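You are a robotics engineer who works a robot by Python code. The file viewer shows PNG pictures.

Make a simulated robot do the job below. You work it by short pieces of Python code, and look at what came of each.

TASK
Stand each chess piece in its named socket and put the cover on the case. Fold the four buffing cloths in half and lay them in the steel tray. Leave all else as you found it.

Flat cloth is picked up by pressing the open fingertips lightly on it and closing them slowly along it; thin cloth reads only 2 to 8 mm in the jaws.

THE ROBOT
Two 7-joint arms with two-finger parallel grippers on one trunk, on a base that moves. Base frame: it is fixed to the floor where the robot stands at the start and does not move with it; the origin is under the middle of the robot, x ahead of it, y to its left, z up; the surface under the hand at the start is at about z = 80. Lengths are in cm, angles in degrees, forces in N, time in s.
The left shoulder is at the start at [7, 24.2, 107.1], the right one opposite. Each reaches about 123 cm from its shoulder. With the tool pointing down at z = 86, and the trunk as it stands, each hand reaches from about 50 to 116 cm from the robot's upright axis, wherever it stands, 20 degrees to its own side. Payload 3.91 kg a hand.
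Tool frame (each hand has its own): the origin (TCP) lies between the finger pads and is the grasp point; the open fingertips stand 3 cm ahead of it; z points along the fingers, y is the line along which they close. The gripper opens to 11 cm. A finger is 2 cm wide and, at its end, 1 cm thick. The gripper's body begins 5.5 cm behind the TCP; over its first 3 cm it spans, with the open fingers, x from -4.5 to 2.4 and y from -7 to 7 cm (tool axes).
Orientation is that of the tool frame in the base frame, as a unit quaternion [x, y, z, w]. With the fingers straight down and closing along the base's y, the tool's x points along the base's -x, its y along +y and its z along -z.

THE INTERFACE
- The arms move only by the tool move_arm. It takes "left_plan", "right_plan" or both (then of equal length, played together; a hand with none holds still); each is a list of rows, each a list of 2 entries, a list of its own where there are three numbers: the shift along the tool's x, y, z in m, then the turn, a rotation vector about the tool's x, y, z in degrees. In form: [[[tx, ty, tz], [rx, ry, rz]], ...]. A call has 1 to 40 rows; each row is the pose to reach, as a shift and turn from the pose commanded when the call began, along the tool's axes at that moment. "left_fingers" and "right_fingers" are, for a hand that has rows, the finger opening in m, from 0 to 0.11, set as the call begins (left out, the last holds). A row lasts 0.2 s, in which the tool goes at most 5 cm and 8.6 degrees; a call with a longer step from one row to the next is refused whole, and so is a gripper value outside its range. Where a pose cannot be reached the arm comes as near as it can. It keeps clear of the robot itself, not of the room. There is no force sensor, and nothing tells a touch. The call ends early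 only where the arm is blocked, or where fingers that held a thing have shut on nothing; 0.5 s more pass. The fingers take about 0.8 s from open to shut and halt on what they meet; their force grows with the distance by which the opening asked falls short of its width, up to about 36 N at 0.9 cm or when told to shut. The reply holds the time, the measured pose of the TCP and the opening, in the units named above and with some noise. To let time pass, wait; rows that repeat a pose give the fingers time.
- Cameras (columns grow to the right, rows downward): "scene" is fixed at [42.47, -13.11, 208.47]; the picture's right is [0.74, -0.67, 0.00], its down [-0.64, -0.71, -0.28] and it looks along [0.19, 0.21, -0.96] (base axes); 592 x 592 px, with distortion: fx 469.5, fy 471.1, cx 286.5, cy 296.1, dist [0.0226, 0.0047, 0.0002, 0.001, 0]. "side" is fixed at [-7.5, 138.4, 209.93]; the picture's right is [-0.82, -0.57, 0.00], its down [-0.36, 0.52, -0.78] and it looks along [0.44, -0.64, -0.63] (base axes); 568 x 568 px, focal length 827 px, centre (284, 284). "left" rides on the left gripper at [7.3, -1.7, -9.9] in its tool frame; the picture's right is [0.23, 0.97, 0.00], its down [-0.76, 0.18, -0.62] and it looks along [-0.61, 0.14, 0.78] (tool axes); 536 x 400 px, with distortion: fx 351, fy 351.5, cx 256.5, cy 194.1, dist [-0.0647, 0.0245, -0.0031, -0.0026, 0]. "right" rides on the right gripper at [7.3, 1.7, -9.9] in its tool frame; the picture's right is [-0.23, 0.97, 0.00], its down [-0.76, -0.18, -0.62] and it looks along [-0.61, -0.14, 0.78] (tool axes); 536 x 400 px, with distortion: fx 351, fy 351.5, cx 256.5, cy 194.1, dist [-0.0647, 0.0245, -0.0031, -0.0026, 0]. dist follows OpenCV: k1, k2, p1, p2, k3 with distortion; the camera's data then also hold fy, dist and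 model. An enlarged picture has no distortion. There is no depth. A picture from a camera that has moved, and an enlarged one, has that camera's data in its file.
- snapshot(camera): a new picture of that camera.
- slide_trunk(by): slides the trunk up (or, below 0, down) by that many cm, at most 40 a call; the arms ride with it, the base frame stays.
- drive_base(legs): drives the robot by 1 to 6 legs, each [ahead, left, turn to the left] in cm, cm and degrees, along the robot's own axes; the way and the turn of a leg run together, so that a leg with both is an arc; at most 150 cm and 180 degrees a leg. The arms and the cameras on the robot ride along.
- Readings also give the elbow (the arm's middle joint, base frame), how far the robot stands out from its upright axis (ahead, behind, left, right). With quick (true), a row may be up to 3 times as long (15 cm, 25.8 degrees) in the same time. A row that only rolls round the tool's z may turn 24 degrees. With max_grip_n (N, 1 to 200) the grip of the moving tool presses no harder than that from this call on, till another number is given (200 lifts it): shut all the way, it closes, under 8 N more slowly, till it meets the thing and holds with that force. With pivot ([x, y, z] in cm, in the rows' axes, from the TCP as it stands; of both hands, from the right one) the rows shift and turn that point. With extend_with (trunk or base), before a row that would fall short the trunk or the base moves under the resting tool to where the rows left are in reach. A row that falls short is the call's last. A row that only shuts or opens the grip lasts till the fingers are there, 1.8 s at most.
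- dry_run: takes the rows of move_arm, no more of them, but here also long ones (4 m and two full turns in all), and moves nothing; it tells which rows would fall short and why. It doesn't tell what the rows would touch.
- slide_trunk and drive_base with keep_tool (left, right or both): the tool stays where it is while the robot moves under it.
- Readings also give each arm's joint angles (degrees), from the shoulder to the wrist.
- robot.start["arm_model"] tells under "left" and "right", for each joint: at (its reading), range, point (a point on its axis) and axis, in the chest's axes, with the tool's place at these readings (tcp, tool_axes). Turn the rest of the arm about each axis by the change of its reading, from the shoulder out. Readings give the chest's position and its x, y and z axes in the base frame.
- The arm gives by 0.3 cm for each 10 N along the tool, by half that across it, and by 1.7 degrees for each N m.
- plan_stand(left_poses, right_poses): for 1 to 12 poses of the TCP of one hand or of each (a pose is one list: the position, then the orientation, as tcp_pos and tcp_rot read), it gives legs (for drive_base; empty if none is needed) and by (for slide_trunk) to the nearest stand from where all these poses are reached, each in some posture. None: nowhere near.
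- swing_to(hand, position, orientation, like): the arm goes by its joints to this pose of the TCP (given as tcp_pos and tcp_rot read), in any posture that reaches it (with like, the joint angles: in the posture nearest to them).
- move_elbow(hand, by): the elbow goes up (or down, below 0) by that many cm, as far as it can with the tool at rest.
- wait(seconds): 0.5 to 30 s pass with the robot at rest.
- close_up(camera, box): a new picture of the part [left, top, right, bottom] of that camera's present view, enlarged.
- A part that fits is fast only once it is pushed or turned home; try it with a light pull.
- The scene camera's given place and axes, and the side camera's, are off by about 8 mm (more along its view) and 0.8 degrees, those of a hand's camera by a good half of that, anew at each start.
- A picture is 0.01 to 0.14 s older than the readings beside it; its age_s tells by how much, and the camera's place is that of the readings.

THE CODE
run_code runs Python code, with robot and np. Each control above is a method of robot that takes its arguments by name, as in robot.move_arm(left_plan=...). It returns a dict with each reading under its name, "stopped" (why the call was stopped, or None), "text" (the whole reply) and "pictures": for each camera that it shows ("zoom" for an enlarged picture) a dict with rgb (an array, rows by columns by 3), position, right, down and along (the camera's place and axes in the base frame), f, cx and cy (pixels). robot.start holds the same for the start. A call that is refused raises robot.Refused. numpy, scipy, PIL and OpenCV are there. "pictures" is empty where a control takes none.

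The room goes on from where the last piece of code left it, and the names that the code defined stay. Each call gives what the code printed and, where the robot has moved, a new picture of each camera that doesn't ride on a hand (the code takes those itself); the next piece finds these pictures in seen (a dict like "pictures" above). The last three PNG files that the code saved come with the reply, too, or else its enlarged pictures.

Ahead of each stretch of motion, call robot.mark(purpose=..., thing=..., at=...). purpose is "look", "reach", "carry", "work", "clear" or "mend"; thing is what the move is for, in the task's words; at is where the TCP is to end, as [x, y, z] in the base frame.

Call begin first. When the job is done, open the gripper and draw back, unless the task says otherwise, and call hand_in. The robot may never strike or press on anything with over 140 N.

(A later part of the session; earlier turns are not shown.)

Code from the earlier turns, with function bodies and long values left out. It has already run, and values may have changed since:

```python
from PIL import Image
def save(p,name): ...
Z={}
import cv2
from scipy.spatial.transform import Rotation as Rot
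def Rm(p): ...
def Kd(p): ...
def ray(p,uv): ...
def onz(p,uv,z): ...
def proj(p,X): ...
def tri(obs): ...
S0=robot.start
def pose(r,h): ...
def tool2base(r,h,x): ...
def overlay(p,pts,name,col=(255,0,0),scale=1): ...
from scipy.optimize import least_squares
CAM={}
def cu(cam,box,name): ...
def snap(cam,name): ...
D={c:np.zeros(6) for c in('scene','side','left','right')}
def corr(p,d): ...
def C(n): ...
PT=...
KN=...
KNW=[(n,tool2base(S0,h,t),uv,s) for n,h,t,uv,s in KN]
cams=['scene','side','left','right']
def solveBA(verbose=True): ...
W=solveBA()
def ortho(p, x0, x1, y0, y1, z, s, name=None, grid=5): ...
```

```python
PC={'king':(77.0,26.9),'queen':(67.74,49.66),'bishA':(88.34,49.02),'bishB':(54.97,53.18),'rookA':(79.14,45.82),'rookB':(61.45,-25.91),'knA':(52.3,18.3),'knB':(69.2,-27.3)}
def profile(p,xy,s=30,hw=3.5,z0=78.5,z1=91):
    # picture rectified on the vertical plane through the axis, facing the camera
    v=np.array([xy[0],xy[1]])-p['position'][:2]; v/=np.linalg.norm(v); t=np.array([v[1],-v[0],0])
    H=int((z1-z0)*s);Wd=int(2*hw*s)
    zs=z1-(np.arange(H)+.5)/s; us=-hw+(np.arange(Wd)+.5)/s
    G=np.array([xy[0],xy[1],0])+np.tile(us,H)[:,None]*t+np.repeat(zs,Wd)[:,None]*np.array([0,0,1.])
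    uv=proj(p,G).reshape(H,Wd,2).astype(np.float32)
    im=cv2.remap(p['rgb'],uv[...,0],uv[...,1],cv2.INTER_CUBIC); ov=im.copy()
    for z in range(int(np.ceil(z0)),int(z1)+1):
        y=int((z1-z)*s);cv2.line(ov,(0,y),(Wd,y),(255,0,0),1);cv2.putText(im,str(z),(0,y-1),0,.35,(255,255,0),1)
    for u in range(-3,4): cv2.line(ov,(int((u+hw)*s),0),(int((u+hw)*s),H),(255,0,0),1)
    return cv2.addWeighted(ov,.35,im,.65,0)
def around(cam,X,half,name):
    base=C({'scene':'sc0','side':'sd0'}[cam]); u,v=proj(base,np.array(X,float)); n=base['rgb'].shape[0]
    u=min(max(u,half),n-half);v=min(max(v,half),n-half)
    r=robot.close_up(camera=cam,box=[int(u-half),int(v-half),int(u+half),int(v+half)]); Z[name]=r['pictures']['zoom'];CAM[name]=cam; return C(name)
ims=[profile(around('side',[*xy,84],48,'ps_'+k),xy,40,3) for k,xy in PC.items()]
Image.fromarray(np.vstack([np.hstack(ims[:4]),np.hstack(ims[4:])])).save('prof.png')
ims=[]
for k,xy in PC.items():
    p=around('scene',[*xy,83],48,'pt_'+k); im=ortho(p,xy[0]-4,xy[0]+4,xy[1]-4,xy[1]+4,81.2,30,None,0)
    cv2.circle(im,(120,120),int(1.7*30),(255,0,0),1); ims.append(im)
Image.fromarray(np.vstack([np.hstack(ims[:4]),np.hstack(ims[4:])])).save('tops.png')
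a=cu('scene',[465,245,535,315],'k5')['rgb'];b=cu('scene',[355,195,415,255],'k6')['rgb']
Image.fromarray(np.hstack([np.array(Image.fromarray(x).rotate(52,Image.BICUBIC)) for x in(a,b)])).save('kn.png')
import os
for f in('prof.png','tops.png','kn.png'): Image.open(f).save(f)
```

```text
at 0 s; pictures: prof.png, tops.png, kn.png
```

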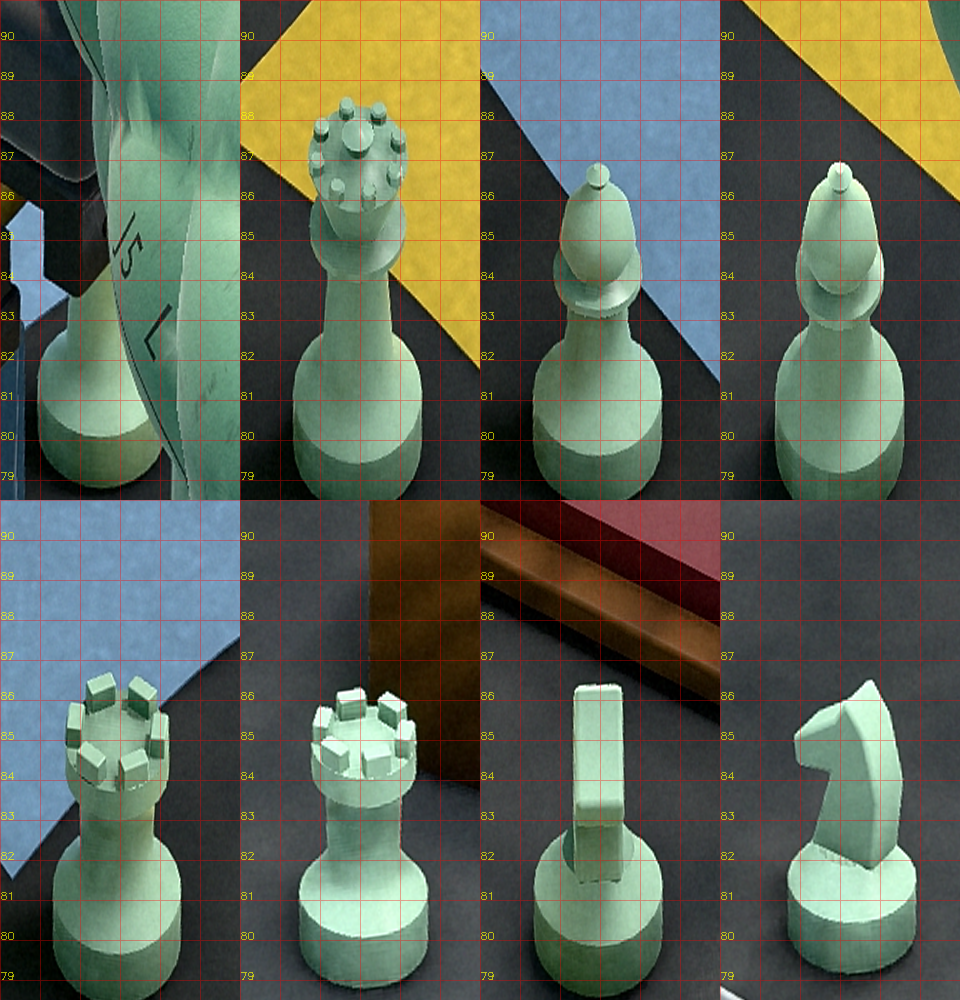

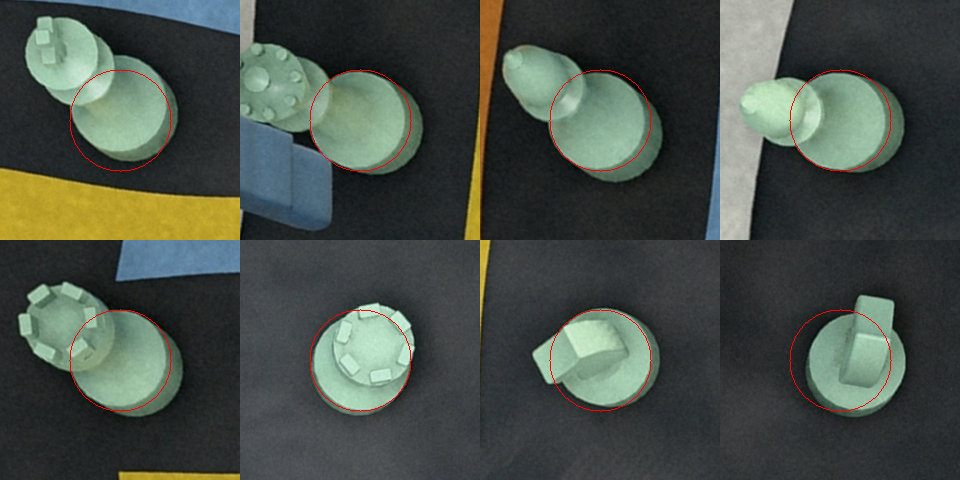

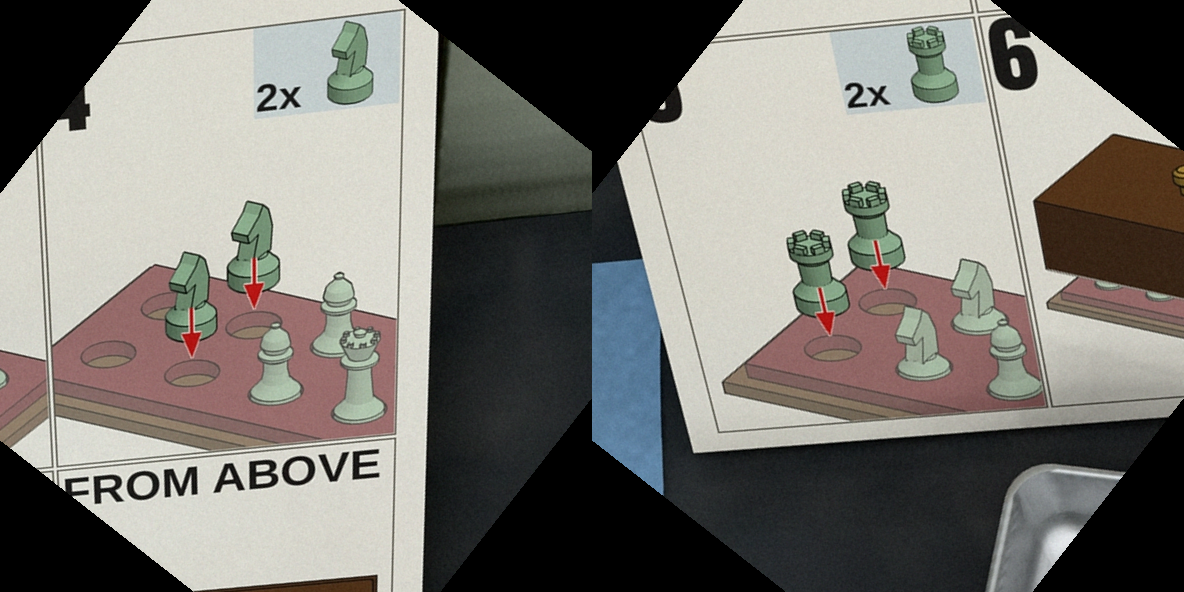

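```python
PC.update({'king':(77.5,26.8),'bishA':(88.34,49.07),'bishB':(54.97,53.22),'rookA':(79.14,45.85),'rookB':(61.4,-25.95),'knA':(52.35,18.2),'knB':(69.23,-27.87)})
from scipy.ndimage import map_coordinates,gaussian_filter
def edgepts(p,c,r,z,chan,angs=None,span=0.5,sign=1,nrm=(0,0,1)):
    # radial edge search of a circle lying at height z; returns points (x,y) and strengths
    img=gaussian_filter(chan(p['rgb'].astype(float)),0.8)
    angs=np.radians(np.arange(0,360,5) if angs is None else angs)
    rs=np.linspace(r-span,r+span,81); out=[]
    for a in angs:
        G=np.c_[c[0]+rs*np.cos(a),c[1]+rs*np.sin(a),np.full(len(rs),z)]
        uv=proj(p,G)
        if uv.min()<1 or uv[:,0].max()>img.shape[1]-2 or uv[:,1].max()>img.shape[0]-2: continue
        v=map_coordinates(img,[uv[:,1],uv[:,0]],order=1); g=np.gradient(gaussian_filter(v,1.5))
        g=np.abs(g) if sign==0 else g*sign
        i=np.argmax(g[3:-3])+3; out.append([*G[i,:2],g[i]])
    return np.array(out)
def fitcirc(E,c0,r=None,r0=1.7):
    E=E[E[:,2]>0.3*np.median(E[:,2])]
    if r is None:
        s=least_squares(lambda x:np.hypot(E[:,0]-x[0],E[:,1]-x[1])-x[2],[*c0[:2],r0],loss='cauchy',f_scale=0.03); x=s.x
    else:
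        s=least_squares(lambda x:np.hypot(E[:,0]-x[0],E[:,1]-x[1])-r,[*c0[:2]],loss='cauchy',f_scale=0.03); x=np.r_[s.x,r]
    return x,np.mean(np.abs(s.fun)<0.05)
red=lambda im:(im[...,0]-im[...,1])/(im.sum(-1)+20)
cu('scene',[240,305,370,440],'c2')
SK={}
k0,q0,r0=W['sock_king'][:2],W['sock_queen'][:2],W['sock_rookF'][:2]
for j,row in enumerate('FN'):
    for i in range(4):
        c=k0+(r0-k0)*i/3+(q0-k0)*j
        x,q=fitcirc(edgepts(C('c2'),c,1.75,82.28,red),c); SK[row+str(i)]=x[:2]; print(row,i,np.round(x,2),q)
cu('side',[335,250,475,360],'c3')
ortho(C('c2'),44,66,-21,14,82.28,30,'o2.png',2)
# motion helpers
R0=Rot.from_quat([0,1,0,0])
def Rd(yaw=0): return Rot.from_euler('z',yaw,degrees=True)*R0
CMD={h:pose(S0,h) for h in('left','right')}
CMD={h:(CMD[h][0],R0) for h in CMD}
def rows_of(h,poses):
    p0,Rc=CMD[h]
    return [[list(map(float,Rc.inv().apply(np.array(p)-p0)/100)),list(map(float,np.degrees((Rc.inv()*R).as_rotvec())))] for p,R in poses]
def dry(**kw):
    a={h+'_plan':rows_of(h,v) for h,v in kw.items()}
    return robot.dry_run(**a)['text']
print(dry(left=[((67.7,49.7,87),Rd()),((67.7,49.7,98),Rd()),((51.5,-12.8,98),Rd()),((51.5,-12.8,88),Rd())]))
print(dry(right=[((77.5,26.8,100),Rd()),((77.5,26.8,87),Rd()),((77.5,26.8,98),Rd()),((58.3,-13.2,98),Rd()),((58.3,-13.2,88),Rd())]))
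```

```text
F 0 [ 58.26 -13.22   1.7 ] 1.0
F 1 [58.62 -6.85  1.69] 0.9861111111111112
F 2 [59.   -0.47  1.69] 0.9583333333333334
F 3 [59.39  5.92  1.69] 0.9305555555555556
N 0 [ 51.48 -12.82   1.71] 1.0
N 1 [51.85 -6.46  1.7 ] 1.0
N 2 [52.22 -0.08  1.7 ] 0.9583333333333334
N 3 [52.61  6.3   1.7 ] 0.9861111111111112
every row is in reach
every row is in reach
at 0 s; pictures: scene, side, c2.png, c3.png, o2.png
```

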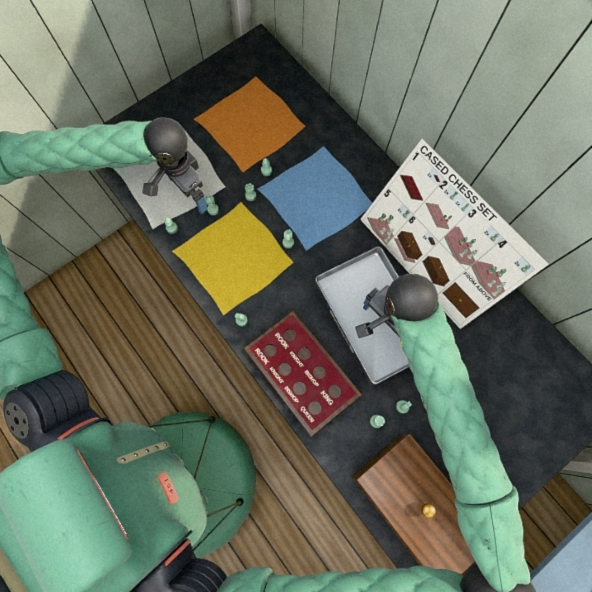

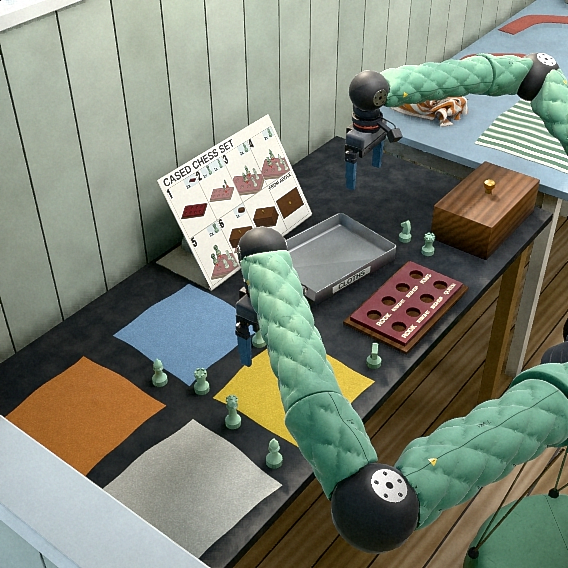

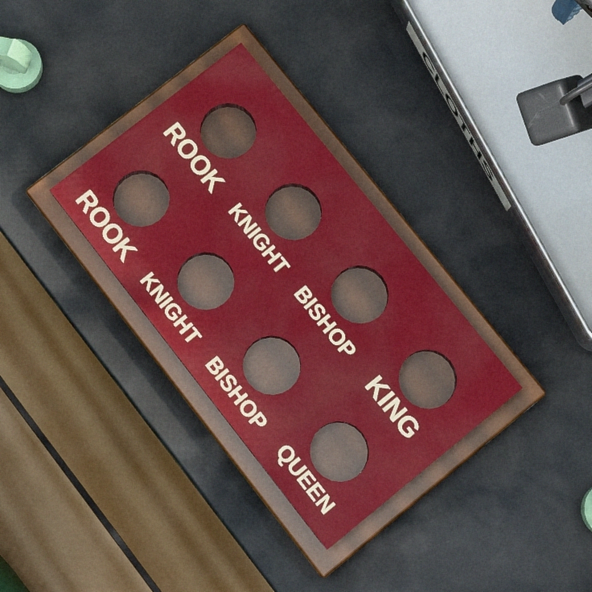

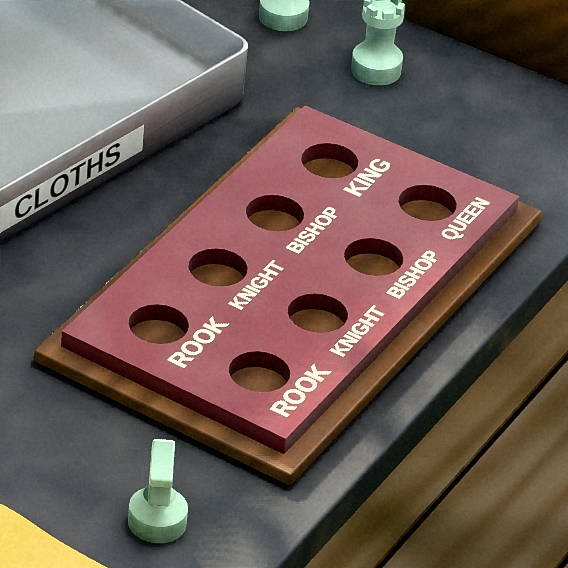

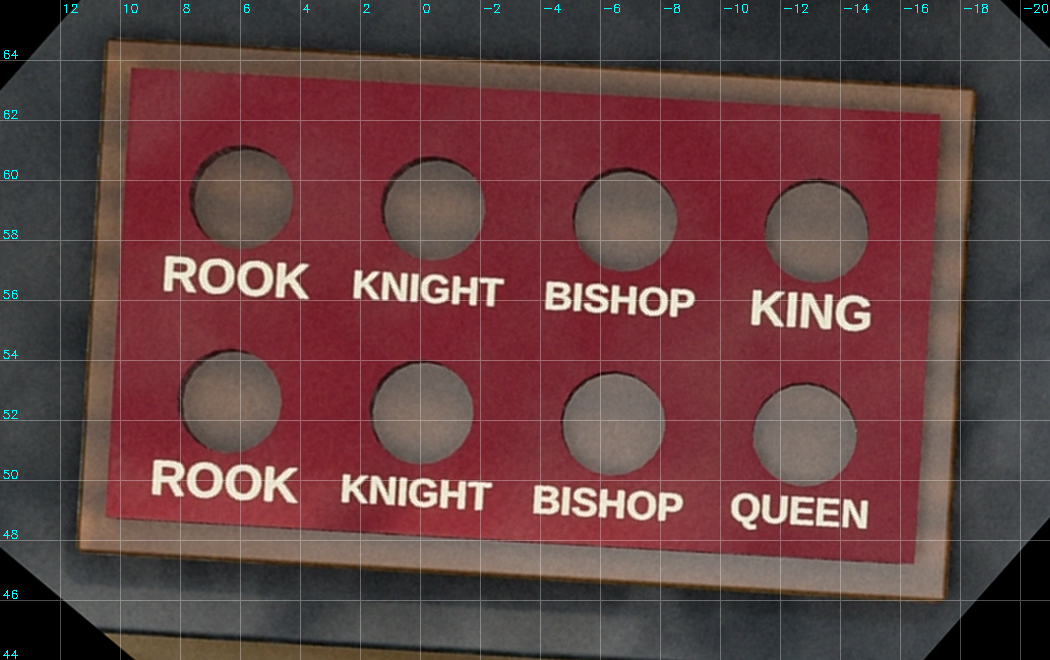

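```python
from scipy.spatial.transform import Slerp
LAST=S0
def dense(start,wps,blend):
    P=[np.array(start[0],float)]+[np.array(w[0],float) for w in wps]; Rs=[start[1]]+[w[1] for w in wps]
    n=len(P)-1; sl=Slerp(np.arange(n+1),Rot.concatenate(Rs))
    ts=np.linspace(0,n,200*n+1); X=np.array([np.interp(ts,np.arange(n+1),[p[k] for p in P]) for k in range(3)]).T
    for i in range(1,n):
        la,lb=np.linalg.norm(P[i]-P[i-1]),np.linalg.norm(P[i+1]-P[i])
        if la<1e-6 or lb<1e-6: continue
        b=blend[i-1] if np.ndim(blend) else blend
        fa,fb=min(.5,b/la),min(.5,b/lb)
        if b<=0: continue
        A=P[i]+(P[i-1]-P[i])*fa;B=P[i]+(P[i+1]-P[i])*fb
        m=(ts>=i-fa)&(ts<=i+fb); t=ts[m]; u=np.where(t<i,.5*(t-(i-fa))/fa,.5+.5*(t-i)/fb)[:,None]
        X[m]=(1-u)**2*A+2*u*(1-u)*P[i]+u**2*B
    return X,sl(ts)
def cost(X,R,v,w):
    ds=np.linalg.norm(np.diff(X,axis=0),axis=1); dr=np.degrees((R[:-1].inv()*R[1:]).magnitude())
    return np.r_[0,np.cumsum(np.maximum(np.maximum(ds/v,dr/w),1e-9))]
def steps(T,n=None):
    def prof(n):
        k=np.arange(n); s=np.minimum(1,np.minimum((k+1)/2.,(n-k)/2.5)); return s
    if n is None:
        n=1
        while prof(n).sum()<T: n+=1
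    s=prof(n); return np.cumsum(s)/s.sum()
def plan(v=4.6,w=8.0,blend=4,nmin=1,**kw):
    Ds={h:dense(CMD[h],wp,blend) for h,wp in kw.items()}; cs={h:cost(*Ds[h],v,w) for h in Ds}
    n=max(nmin,max(len(steps(c[-1])) for c in cs.values())); out={}
    for h,(X,R) in Ds.items():
        c=cs[h]; q=steps(c[-1],n)*c[-1]; t=np.interp(q,c,np.arange(len(c)))
        sl=Slerp(np.arange(len(c)),R)
        out[h]=[(np.array([np.interp(ti,np.arange(len(c)),X[:,k]) for k in range(3)]),sl(min(ti,len(c)-1))) for ti in t]
    return out
def play(pl,lf=None,rf=None,quiet=False,**opt):
    global LAST
    a={h+'_plan':rows_of(h,ps) for h,ps in pl.items()}
    if lf is not None: a['left_fingers']=lf/100
    if rf is not None: a['right_fingers']=rf/100
    r=robot.move_arm(**a,**opt); LAST=r
    for h,ps in pl.items():
        CMD[h]=(np.array(ps[-1][0],float),ps[-1][1]); p,R=pose(r,h)
        e=p-CMD[h][0]; er=np.degrees((R*CMD[h][1].inv()).as_rotvec())
        if not quiet: print(h,'at',p,'err',e,'rot err',er,'open',r[h+'_opening'],'elbow',r[h+'_elbow'],'t',r['clock'])
    if r['stopped']: print('STOPPED',r['stopped'],r['text'])
    return r
def go(lf=None,rf=None,v=4.6,w=8.0,blend=4,nmin=1,opt={},**kw): return play(plan(v,w,blend,nmin,**kw),lf,rf,**opt)
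def P3(xy,z): return np.array([xy[0],xy[1],z],float)
robot.mark(purpose="reach",thing="king (right hand) and queen (left hand)",at=[*PC['king'],87.3])
r=go(lf=5,rf=5,right=[(P3(PC['king'],99),Rd()),(P3(PC['king'],92.5),Rd())],left=[(P3(PC['queen'],97),Rd()),(P3(PC['queen'],92),Rd())],blend=6)
print(r['text']); print(r['pictures'].keys())
snap('left','L1');snap('right','R1')
```

```text
right at [77.38 26.66 92.61] err [-0.12 -0.14  0.11] rot err [-0.23  0.11 -0.11] open 4.99 elbow [60.7, -21.3, 114.4] t 3.5
left at [67.63 49.53 92.23] err [-0.11 -0.13  0.23] rot err [-0.11  0.11  0.  ] open 4.97 elbow [24.0, 75.1, 115.1] t 3.5
clock: 3.5
left_tcp_pos: [67.63, 49.53, 92.23]
left_tcp_rot: [0.0, 1.0, -0.001, -0.001]
left_opening: 4.97
left_joint angles: [120.5, 73.3, -120.4, 111.5, 97.1, -85.9, 35.8]
left_elbow: [24.0, 75.1, 115.1]
right_tcp_pos: [77.38, 26.66, 92.61]
right_tcp_rot: [0.001, 1.0, -0.002, -0.001]
right_opening: 4.99
right_joint angles: [97.9, 0.8, -94.8, 77.3, -81.6, 87.0, -104.1]
right_elbow: [60.7, -21.3, 114.4]
left joints allow a turn about the tool's z of: [200.0, -140.0]
right joints allow a turn about the tool's z of: [300.0, -60.0]
trunk travel left (down, up): [-51.6, 42.4]
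robot x, y, heading: [0.25, -0.32, -0.1]
stands out: [83.0, 27.0, 85.0, 31.0]
chest position: [1.01, 0.55, 107.18]
chest axes: [[1.0, -0.0002, -0.0094], [0.0001, 1.0, -0.0051], [0.0094, 0.0051, 0.9999]]
dict_keys([])
at 3 s; pictures: scene, side, L1.png, R1.png
```

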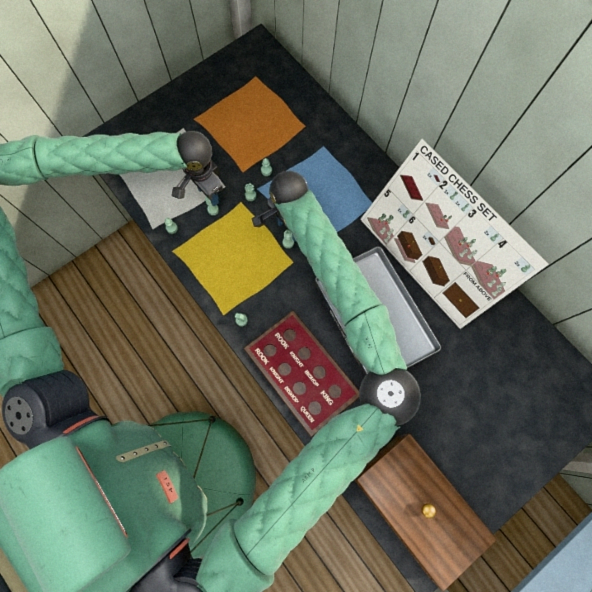

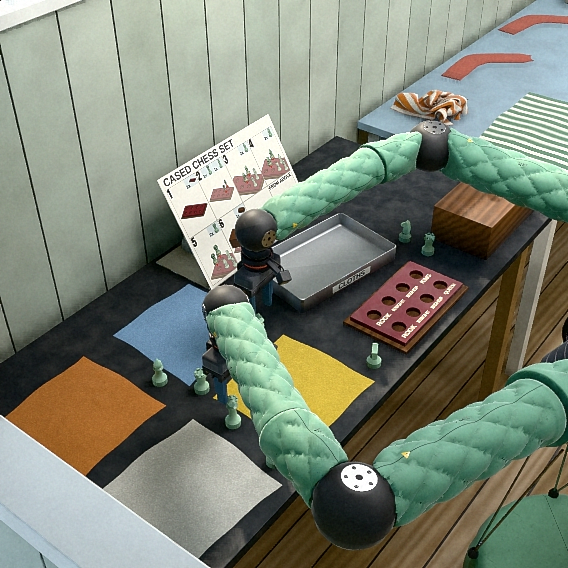

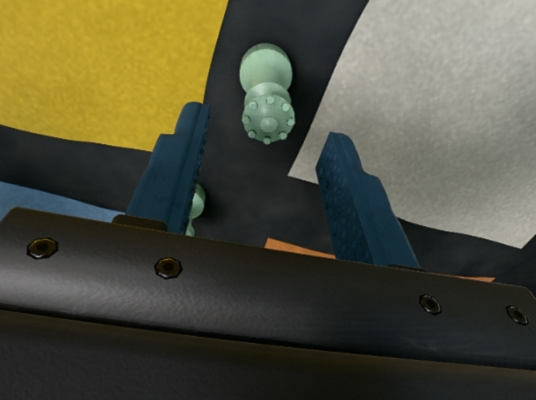

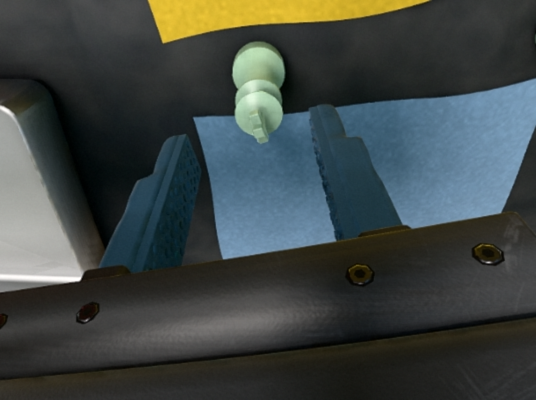

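```python
cu('left',[140,20,360,200],'L1z'); cu('right',[150,10,350,170],'R1z')
a=ortho(C('L1z'),PC['queen'][0]-4,PC['queen'][0]+6,PC['queen'][1]-5,PC['queen'][1]+5,81.2,50,None,0);cv2.circle(a,(250,300),80,(255,0,0),1)
b=ortho(C('R1z'),PC['king'][0]-4,PC['king'][0]+6,PC['king'][1]-5,PC['king'][1]+5,81.2,50,None,0);cv2.circle(b,(250,300),80,(255,0,0),1)
Image.fromarray(np.hstack([a,b])).save('o3.png')
for n in('L1z','R1z'):
    print(n,{k:np.round(proj(C(n),W[k]),1) for k in('yel1','gr1','queen_top','yel2')},proj(C(n),np.array([80.0,21.73,80])))
print({k:v for k,v in Z['R1z'].items() if k!='rgb'})
```

```text
L1z {'yel1': array([153.1, 311. ]), 'gr1': array([349.5, 342.8]), 'queen_top': array([305.7, 233.4]), 'yel2': array([-681.3,  122. ])} [-588.5   275.96]
R1z {'yel1': array([1144.7, -145.4]), 'gr1': array([1540.2, -256.7]), 'queen_top': array([ 2693.2, -1331. ]), 'yel2': array([48.2, 82.3])} [129.3  269.73]
{'position': array([ 70.06,  28.42, 102.52]), 'right': array([ 0.23,  0.97, -0.  ]), 'down': array([ 0.76, -0.18,  0.62]), 'along': array([ 0.61, -0.14, -0.78]), 'f': 853.5, 'cx': 282.9, 'cy': 454.1, 'age_s': 0.045}
at 3 s; pictures: L1z.png, R1z.png, o3.png
```

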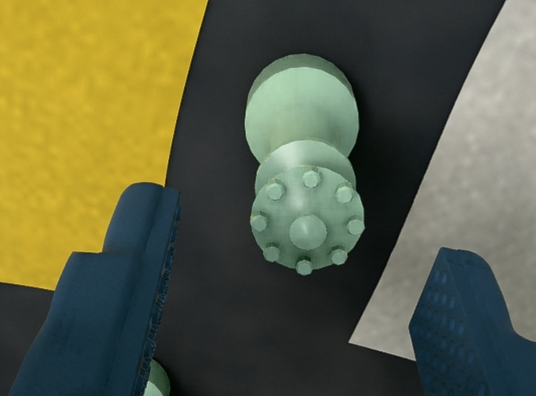

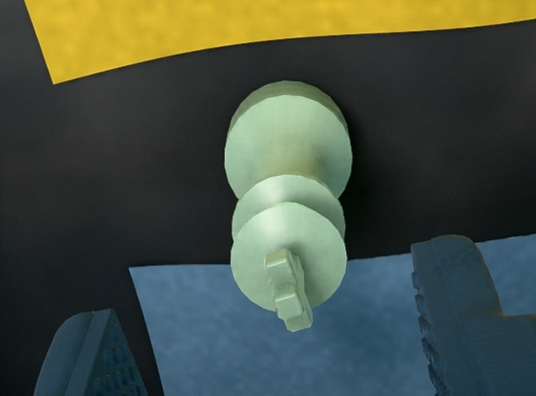

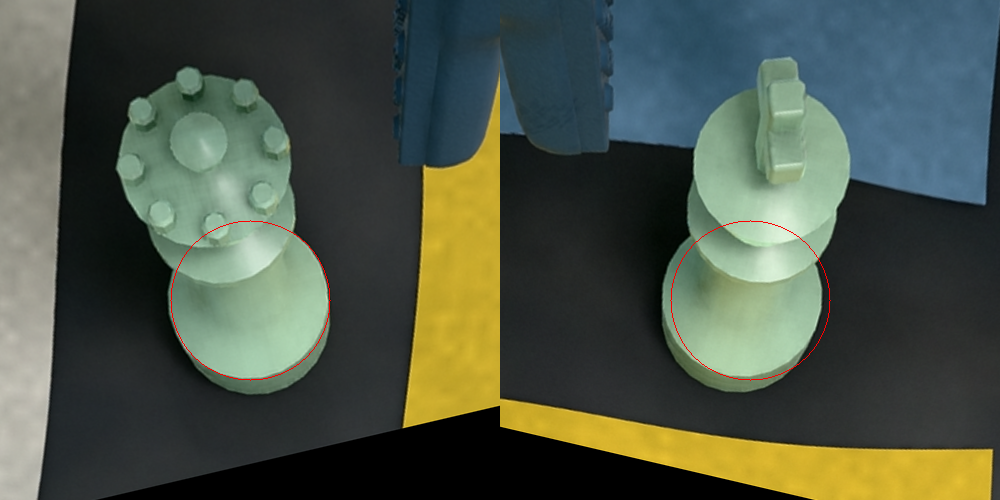

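```python
PT['gr1'][1].append(('L1z',(348.5,343)));PT['queen_top'][1].append(('L1z',(308,231.5)))
PT['yel2'][1].append(('R1z',(53.5,84)));PT['blue3']=('T',[('u3',(361,284)),('u1',(555,510)),('R1z',(128.5,267))])
for n,h,t,uv in (('L1z','left',(1,2.49,3),(441,247)),('L1z','left',(-1,2.49,3),(409,326)),('R1z','right',(1,2.5,3),(411,244)),('R1z','right',(1,-2.5,3),(112,308))):
    KNW.append((n,tool2base(LAST,h,t),uv,2.5))
W=solveBA()
green=lambda im:im[...,1]
def basecirc(n,xy,z=81.2,r=1.6,half=80):
    p=C(n); d=p['position'][:2]-np.array(xy[:2]); a0=np.degrees(np.arctan2(d[1],d[0]))
    E=edgepts(p,xy,r,z,green,angs=a0+np.arange(-100,101,4),span=0.3,sign=-1)
    return fitcirc(E,xy,r)
print(basecirc('L1z',PC['queen']),basecirc('R1z',(77.55,26.96)))
```

```text
('known', 'g5', array([0.26, 8.32]))
('known', 'g7', array([1.7 , 2.11]))
('known', 'g8', array([0.61, 5.66]))
('known', 'g3', array([-0.69,  2.63]))
('known', 'L1z', array([-2.43,  2.69]))
('known', 'R1z', array([-5.41, -0.46]))
('known', 'R1z', array([-0.35, -2.03]))
{'scene': array([-0.11,  0.24,  0.35, -0.16, -0.39, -0.23]), 'side': array([-0.07, -0.28,  0.2 ,  0.22, -0.32,  0.4 ]), 'left': array([-0.59,  0.13, -0.06, -0.07,  0.01,  0.03]), 'right': array([0.19, 0.06, 0.09, 0.04, 0.05, 0.02])} {'C': np.float64(90.07892847531994), 'S': np.float64(82.27781827925004), 'T': np.float64(79.94289763100277)}
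yel1 [75.71 46.39 79.95]
blue1 [82.14 46.52 79.92]
or1 [82.6  53.67 79.96]
gr1 [75.47 53.46 79.93]
or2 [107.99  52.88  79.97]
gr2 [50.45 56.96 79.94]
blue2 [107.31  43.95  79.95]
yel2 [74.75 21.53 79.93]
queen_top [67.72 49.69 87.67]
bishA_top [88.34 49.05 86.55]
bishB_top [54.96 53.21 86.62]
rookA_top [79.14 45.85 85.44]
rookB_top [ 61.44 -25.9   85.48]
sock_king [ 58.27 -13.19  82.28]
sock_queen [ 51.5  -12.81  82.27]
sock_rookF [59.38  5.95 82.28]
sock_rookN [52.66  6.32 82.29]
cov1 [ 63.87 -32.47  90.06]
cov2 [ 47.34 -31.46  90.1 ]
knob [ 54.77 -46.04  93.27]
cardknob [ 99.51 -18.    85.9 ]
blue3 [79.95 21.73 79.95]
(array([67.76, 49.7 ,  1.6 ]), np.float64(0.6470588235294118)) (array([77.55, 26.95,  1.6 ]), np.float64(0.6470588235294118))
at 3 s; pictures: none, as the robot has not moved
```

```python
PC['queen']=(67.75,49.70);PC['king']=(77.55,26.92)
def sync(*hs):
    for h in hs: CMD[h]=(pose(LAST,h)[0],CMD[h][1])
def grip(opt={},**kw):
    pl={h:[CMD[h]] for h in kw}
    return play(pl,kw.get('left'),kw.get('right'),**opt)
sync('left','right')
go(right=[(P3(PC['king'],87.2),Rd())],left=[(P3(PC['queen'],87.2),Rd())],v=3)
grip(left=0,right=0,opt=dict(max_grip_n=15))
cu('left',[160,40,360,220],'L2z'); cu('right',[160,40,360,220],'R2z')
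```

```text
right at [77.56 26.97 87.21] err [0.01 0.05 0.01] rot err [-0.23  0.23  0.  ] open 4.99 elbow [60.9, -20.9, 111.4] t 5.3
left at [67.76 49.68 87.17] err [ 0.01 -0.02 -0.03] rot err [-0.11  0.11  0.  ] open 4.97 elbow [24.5, 75.1, 114.1] t 5.3
left at [67.77 49.68 87.21] err [ 0.02 -0.02  0.01] rot err [ 0.11 -0.11  0.  ] open 2.42 elbow [24.5, 75.1, 114.1] t 7.5
right at [77.52 26.91 87.24] err [-0.03 -0.01  0.04] rot err [-0.11  0.11  0.  ] open 2.31 elbow [60.9, -20.9, 111.4] t 7.5
at 8 s; pictures: scene, side, L2z.png, R2z.png
```

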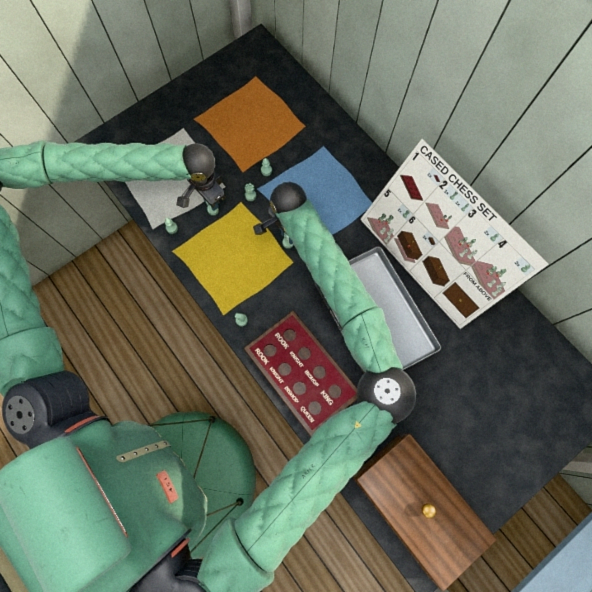

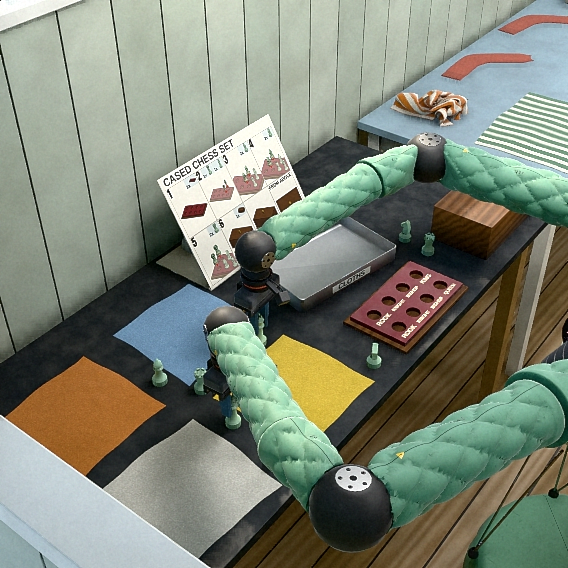

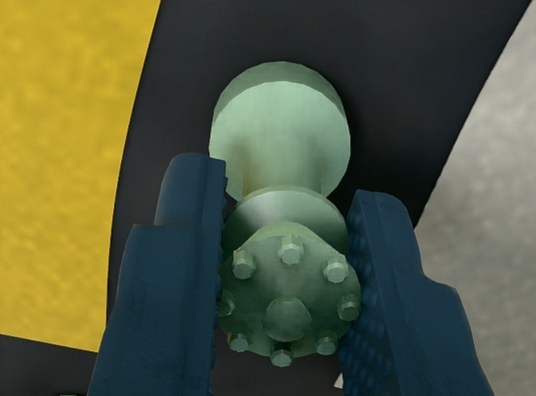

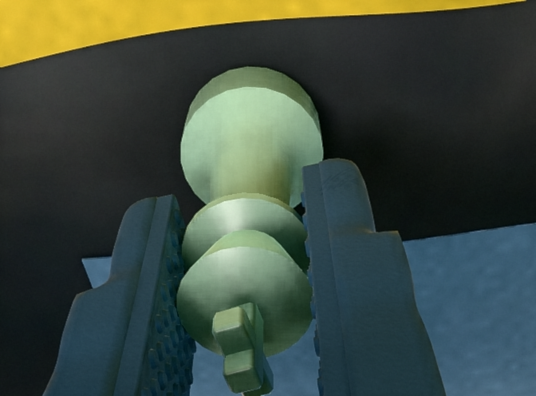

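```python
TZ=79.95;PZ=82.28
HOLD={'left':87.2-TZ,'right':87.2-TZ}
robot.mark(purpose="carry",thing="king",at=[*SK['F0'],88.3])
sync('right')
zh=PZ+HOLD['right']+0.9
go(right=[(P3(PC['king'],96),Rd()),(P3(SK['F0'],96),Rd()),(P3(SK['F0'],zh),Rd())],blend=5)
snap('right','R3'); cu('right',[100,0,420,240],'R3z')
def look(h,n,sock,z,name='o4.png'):
    p=C(n); c=SK[sock]; s=50
    a=ortho(p,c[0]-6,c[0]+5,c[1]-6,c[1]+6,PZ,s,None,0); cv2.circle(a,(300,250),85,(0,255,255),1)
    b=ortho(p,c[0]-6,c[0]+5,c[1]-6,c[1]+6,z,s,None,0); cv2.circle(b,(300,250),80,(255,0,0),1)
    Image.fromarray(np.hstack([a,b])).save(name)
look('right','R3z','F0',LAST['right_tcp_pos'][2]-HOLD['right']+1.2)
```

```text
right at [ 58.24 -13.18  90.46] err [-0.02  0.04  0.03] rot err [-0.23  0.11  0.  ] open 2.31 elbow [45.6, -61.8, 112.99] t 10.8
at 11 s; pictures: scene, side, R3.png, R3z.png, o4.png
```

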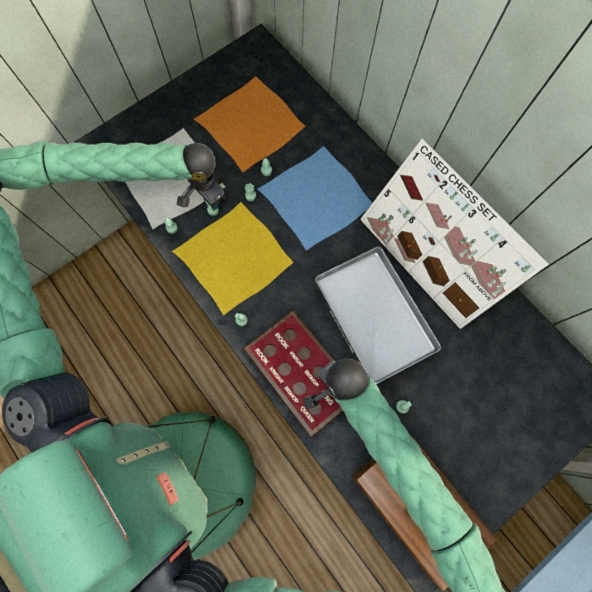

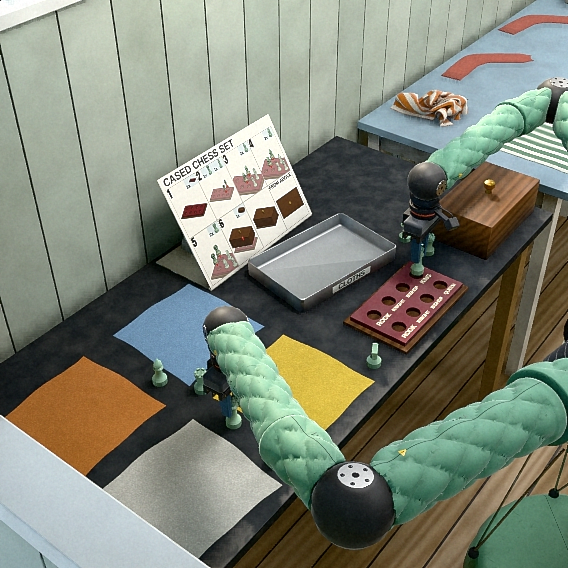

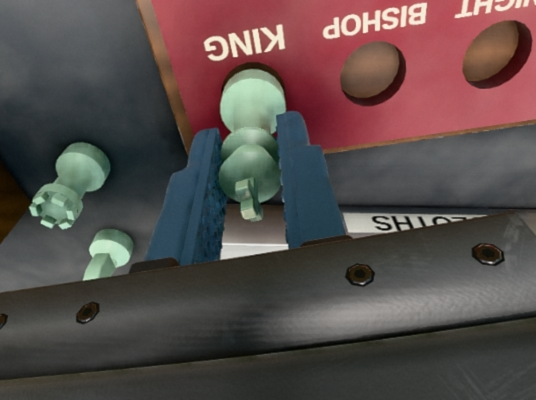

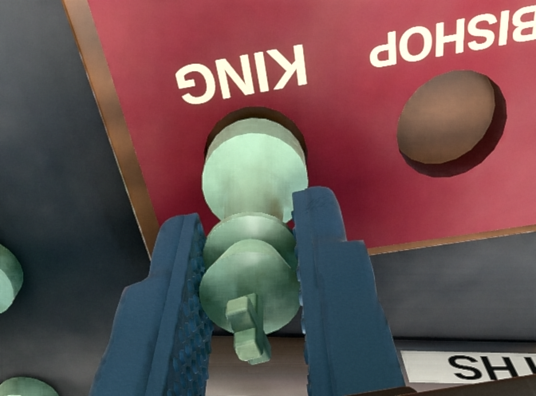

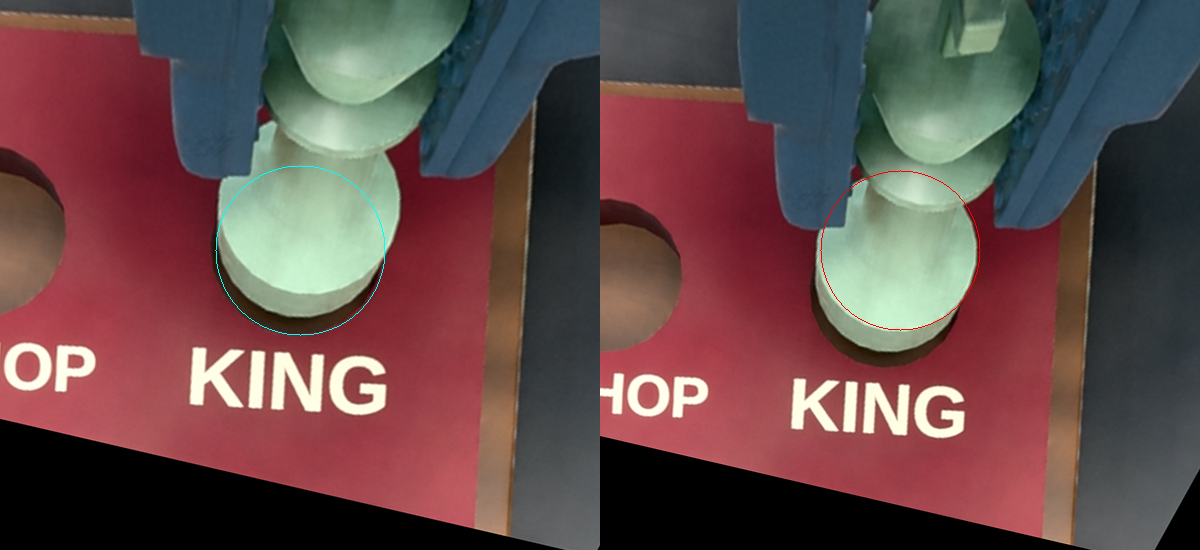

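```python
redabs=lambda im:im[...,0]
def align(h,n,sock,show=True):
    p=C(n); tcp=p['position']; c=SK[sock]; T=pose(LAST,h)[0]; zb=T[2]-HOLD[h]
    d=p['position'][:2]-c; a0=np.degrees(np.arctan2(d[1],d[0]))
    # socket: red plate (outside) against dark hole; base: green against dark
    Es=edgepts(p,c,1.7,PZ,lambda im:np.clip(im[...,0]-im[...,1],0,None),angs=a0+np.arange(-70,71,3),span=0.3,sign=1)
    s,qs=fitcirc(Es,c,1.7)
    Eb=edgepts(p,T[:2],1.6,zb,green,angs=a0+np.arange(-70,71,3),span=0.3,sign=-1)
    b,qb=fitcirc(Eb,T[:2],1.585)
    print('socket',s[:2],round(qs,2),'vs plan',s[:2]-c,'| base',b[:2],round(qb,2),'vs tcp',b[:2]-T[:2],'| shift',s[:2]-b[:2])
    if show:
        im=p['rgb'].copy(); im=cv2.resize(im,None,fx=2,fy=2,interpolation=cv2.INTER_CUBIC)
        for cc,r,z,col in((s,1.7,PZ,(0,255,255)),(b,1.585,zb,(255,255,0))):
            a=np.radians(np.arange(0,360,6)); uv=proj(p,np.c_[cc[0]+r*np.cos(a),cc[1]+r*np.sin(a),np.full(len(a),z)])
            for q in uv*2+.5: cv2.circle(im,(int(round(q[0])),int(round(q[1]))),1,col,-1)
        Image.fromarray(im).save('al.png')
    return s[:2]-b[:2]
cu('right',[180,30,330,150],'R3y')
sh=align('right','R3y','F0')
for k in('F1','F2'): print(k,fitcirc(edgepts(C('R3'),SK[k],1.7,PZ,lambda im:im[...,0]-im[...,1],span=.4),SK[k]),SK[k])
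# socket depth from the far wall's foot
p=C('R3z'); 
for z in(80.8,81.0,81.1,81.2,81.3):
    E=edgepts(p,SK['F1'],1.7,z,green,angs=np.arange(-50,50,4),span=.25,sign=-1); print(z,np.median(np.hypot(E[:,0]-SK['F1'][0],E[:,1]-SK['F1'][1]-.08)))
```

```text
socket [ 58.26 -13.15] 1.0 vs plan [0.01 0.07] | base [ 58.21 -13.14] 1.0 vs tcp [-0.03  0.04] | shift [ 0.06 -0.01]
F1 (array([58.63, -6.84,  1.71]), np.float64(1.0)) [58.62 -6.85]
F2 (array([58.99, -0.49,  1.72]), np.float64(1.0)) [59.   -0.47]
80.8 1.8925185765270587
81.0 1.807313975623739
81.1 1.7671015556753107
81.2 1.7233974945128545
81.3 1.6796958251767686
at 11 s; pictures: R3y.png, al.png
```

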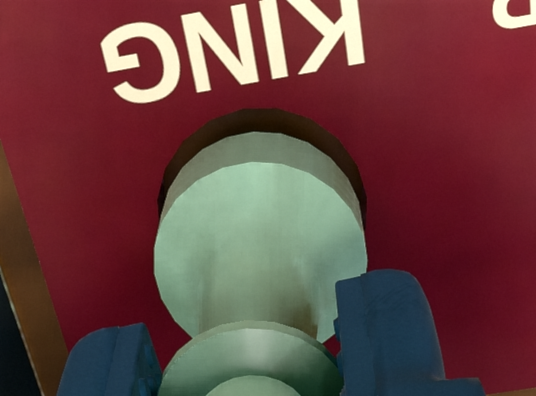

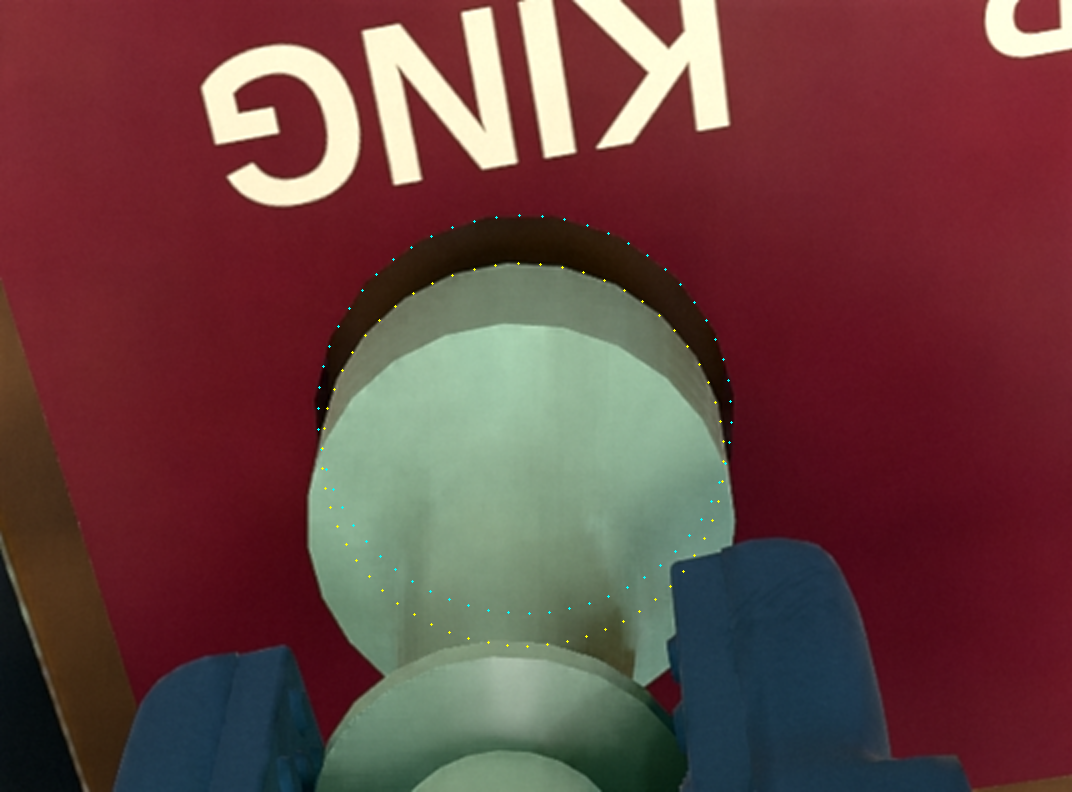

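```python
FZ=81.25
def lower(h,sh):
    T=pose(LAST,h)[0]; c=CMD[h][0]
    tgt=np.r_[c[:2]+sh, c[2]+(FZ+HOLD[h]-T[2])]
    mid=np.r_[tgt[:2],c[2]-0.4]
    return play({h:[(mid,CMD[h][1]),(mid*.6+tgt*.4,CMD[h][1]),(mid*.2+tgt*.8,CMD[h][1]),(tgt,CMD[h][1])]})
lower('right',np.array([0.04,-0.02]))
cu('right',[160,30,360,200],'R4z')
```

```text
right at [ 58.32 -13.24  88.51] err [0.02 0.   0.04] rot err [-0.23  0.23  0.  ] open 2.31 elbow [45.7, -61.8, 112.3] t 12.0
at 12 s; pictures: scene, side, R4z.png
```

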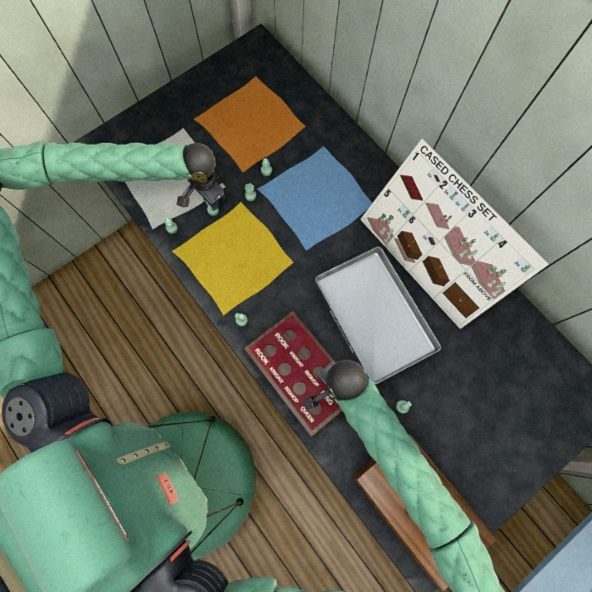

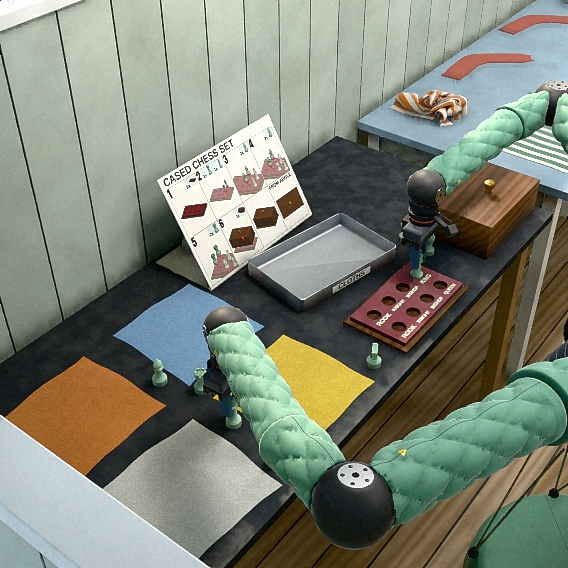

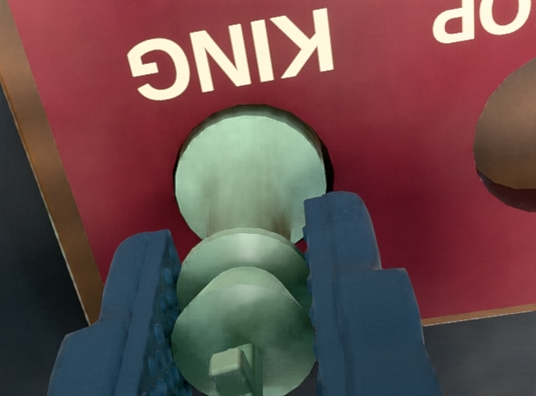

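```python
robot.mark(purpose="clear",thing="king",at=[*SK['F0'],96])
grip(right=4.6)
robot.mark(purpose="carry",thing="queen (the right hand goes on to a knight)",at=[*SK['N0'],88.5])
sync('left','right')
zh=PZ+HOLD['left']+0.9
pl=plan(left=[(P3(PC['queen'],97),Rd()),(P3((52.5,-6),97),Rd()),(P3(SK['N0'],97),Rd()),(P3(SK['N0'],zh),Rd())],
        right=[(P3(SK['F0'],97),Rd()),(P3((66,-25),98),Rd(-90)),(P3(PC['knB'],96),Rd(-170)),(P3(PC['knB'],91.5),Rd(-186))],blend=4)
print(len(pl['left']))
for a,b in zip(pl['left'],pl['right']): print(a[0],b[0],end=' | ')
print(dry(**pl))
```

```text
right at [ 58.34 -13.23  88.49] err [0.04 0.01 0.02] rot err [-0.23  0.23  0.  ] open 4.6 elbow [45.8, -61.8, 112.3] t 12.7
27
[67.77 49.66 88.72] [ 58.32 -13.23  90.72] | [67.76 49.67 91.77] [ 58.49 -13.55  95.14] | [67.69 49.44 94.78] [ 59.09 -14.48  96.51] | [67.12 47.4  96.79] [ 59.55 -15.18  96.95] | [66.32 44.48 97.  ] [ 60.11 -16.04  97.21] | [65.52 41.54 97.  ] [ 60.76 -17.03  97.32] | [64.71 38.61 97.  ] [ 61.43 -18.05  97.41] | [63.91 35.67 97.  ] [ 62.1  -19.07  97.5 ] | [63.11 32.74 97.  ] [ 62.77 -20.08  97.58] | [62.3 29.8 97. ] [ 63.44 -21.1   97.67] | [61.5  26.87 97.  ] [ 64.1  -22.11  97.75] | [60.69 23.93 97.  ] [ 64.74 -23.04  97.78] | [59.89 20.99 97.  ] [ 65.36 -23.88  97.75] | [59.09 18.06 97.  ] [ 65.92 -24.6   97.67] | [58.28 15.12 97.  ] [ 66.28 -25.04  97.58] | [57.48 12.19 97.  ] [ 66.63 -25.44  97.47] | [56.68  9.25 97.  ] [ 66.97 -25.81  97.34] | [55.87  6.31 97.  ] [ 67.3  -26.14  97.18] | [55.07  3.38 97.  ] [ 67.62 -26.44  97.  ] | [54.26  0.44 97.  ] [ 67.92 -26.7   96.79] | [53.46 -2.49 97.  ] [ 68.18 -26.94  96.56] | [52.73 -5.45 97.  ] [ 68.42 -27.15  96.31] | [52.15 -8.43 97.  ] [ 68.63 -27.33  96.03] | [ 51.7  -11.38  96.6 ] [ 68.8  -27.49  95.73] | [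 51.48 -12.81  94.08] [ 69.22 -27.86  94.11] | [ 51.48 -12.82  91.65] [ 69.23 -27.87  92.37] | [ 51.48 -12.82  90.43] [ 69.23 -27.87  91.5 ] | right hand would fall short: row 26, 27 (row 26: joint 7 at its end (1 is at the shoulder); short by 0.6 cm and 127.0 degrees; another posture of the arm reaches the last pose; with extend_with the robot looks for a place from which the rows are in reach)
at 13 s; pictures: scene, side
```

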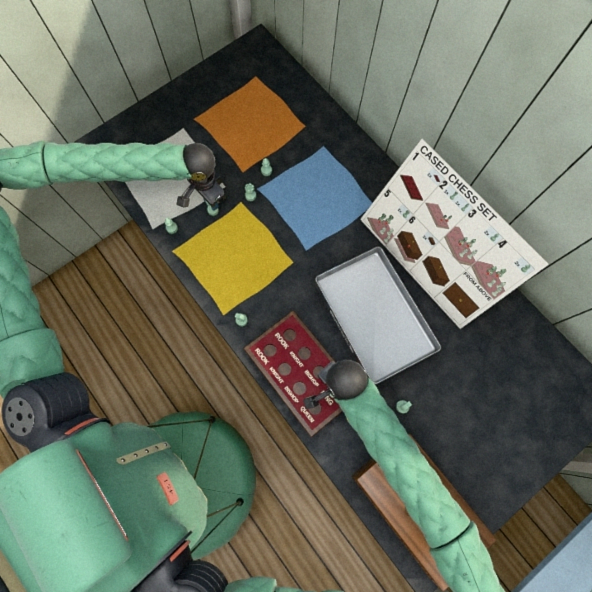

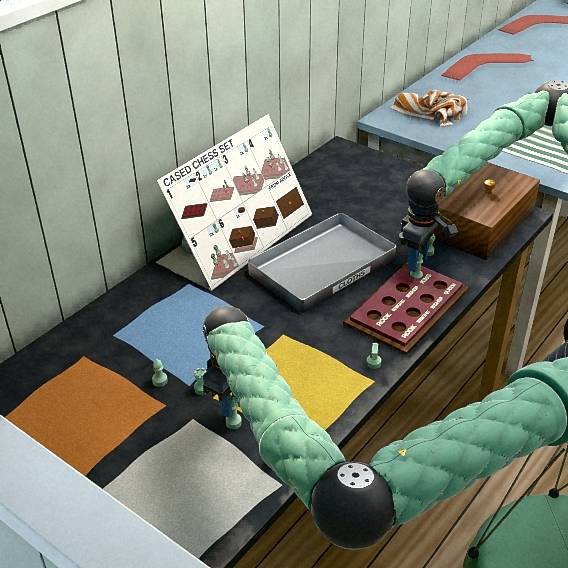

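```python
def rows_of(h,poses):
    p0,Rc=CMD[h]; out=[]; prev=np.zeros(3)
    for p,R in poses:
        rv=np.degrees((Rc.inv()*R).as_rotvec()); m=np.linalg.norm(rv)
        if m>90:
            alt=rv*(1-360/m)
            if np.linalg.norm(alt-prev)<np.linalg.norm(rv-prev): rv=alt
        prev=rv
        out.append([list(map(float,Rc.inv().apply(np.array(p)-p0)/100)),list(map(float,rv))])
    return out
t=dry(**pl); print(t)
if t.startswith('every'):
    r=play(pl)
    snap('right','R5');cu('left',[200,30,350,150],'L5y')
    sh=align('left','L5y','N0')
```

```text
every row is in reach
left at [ 51.45 -12.75  90.33] err [-0.03  0.07 -0.1 ] rot err [ 0.11  0.11 -0.11] open 2.42 elbow [55.8, 33.6, 128.9] t 19.2
right at [ 69.24 -27.86  91.52] err [0.01 0.01 0.02] rot err [0.13 0.34 0.16] open 4.6 elbow [38.5, -67.6, 115.5] t 19.2
socket [ 51.46 -12.8 ] 1.0 vs plan [-0.02  0.02] | base [ 51.36 -12.72] 1.0 vs tcp [-0.09  0.03] | shift [ 0.1  -0.08]
at 19 s; pictures: scene, side, R5.png, L5y.png, al.png
```

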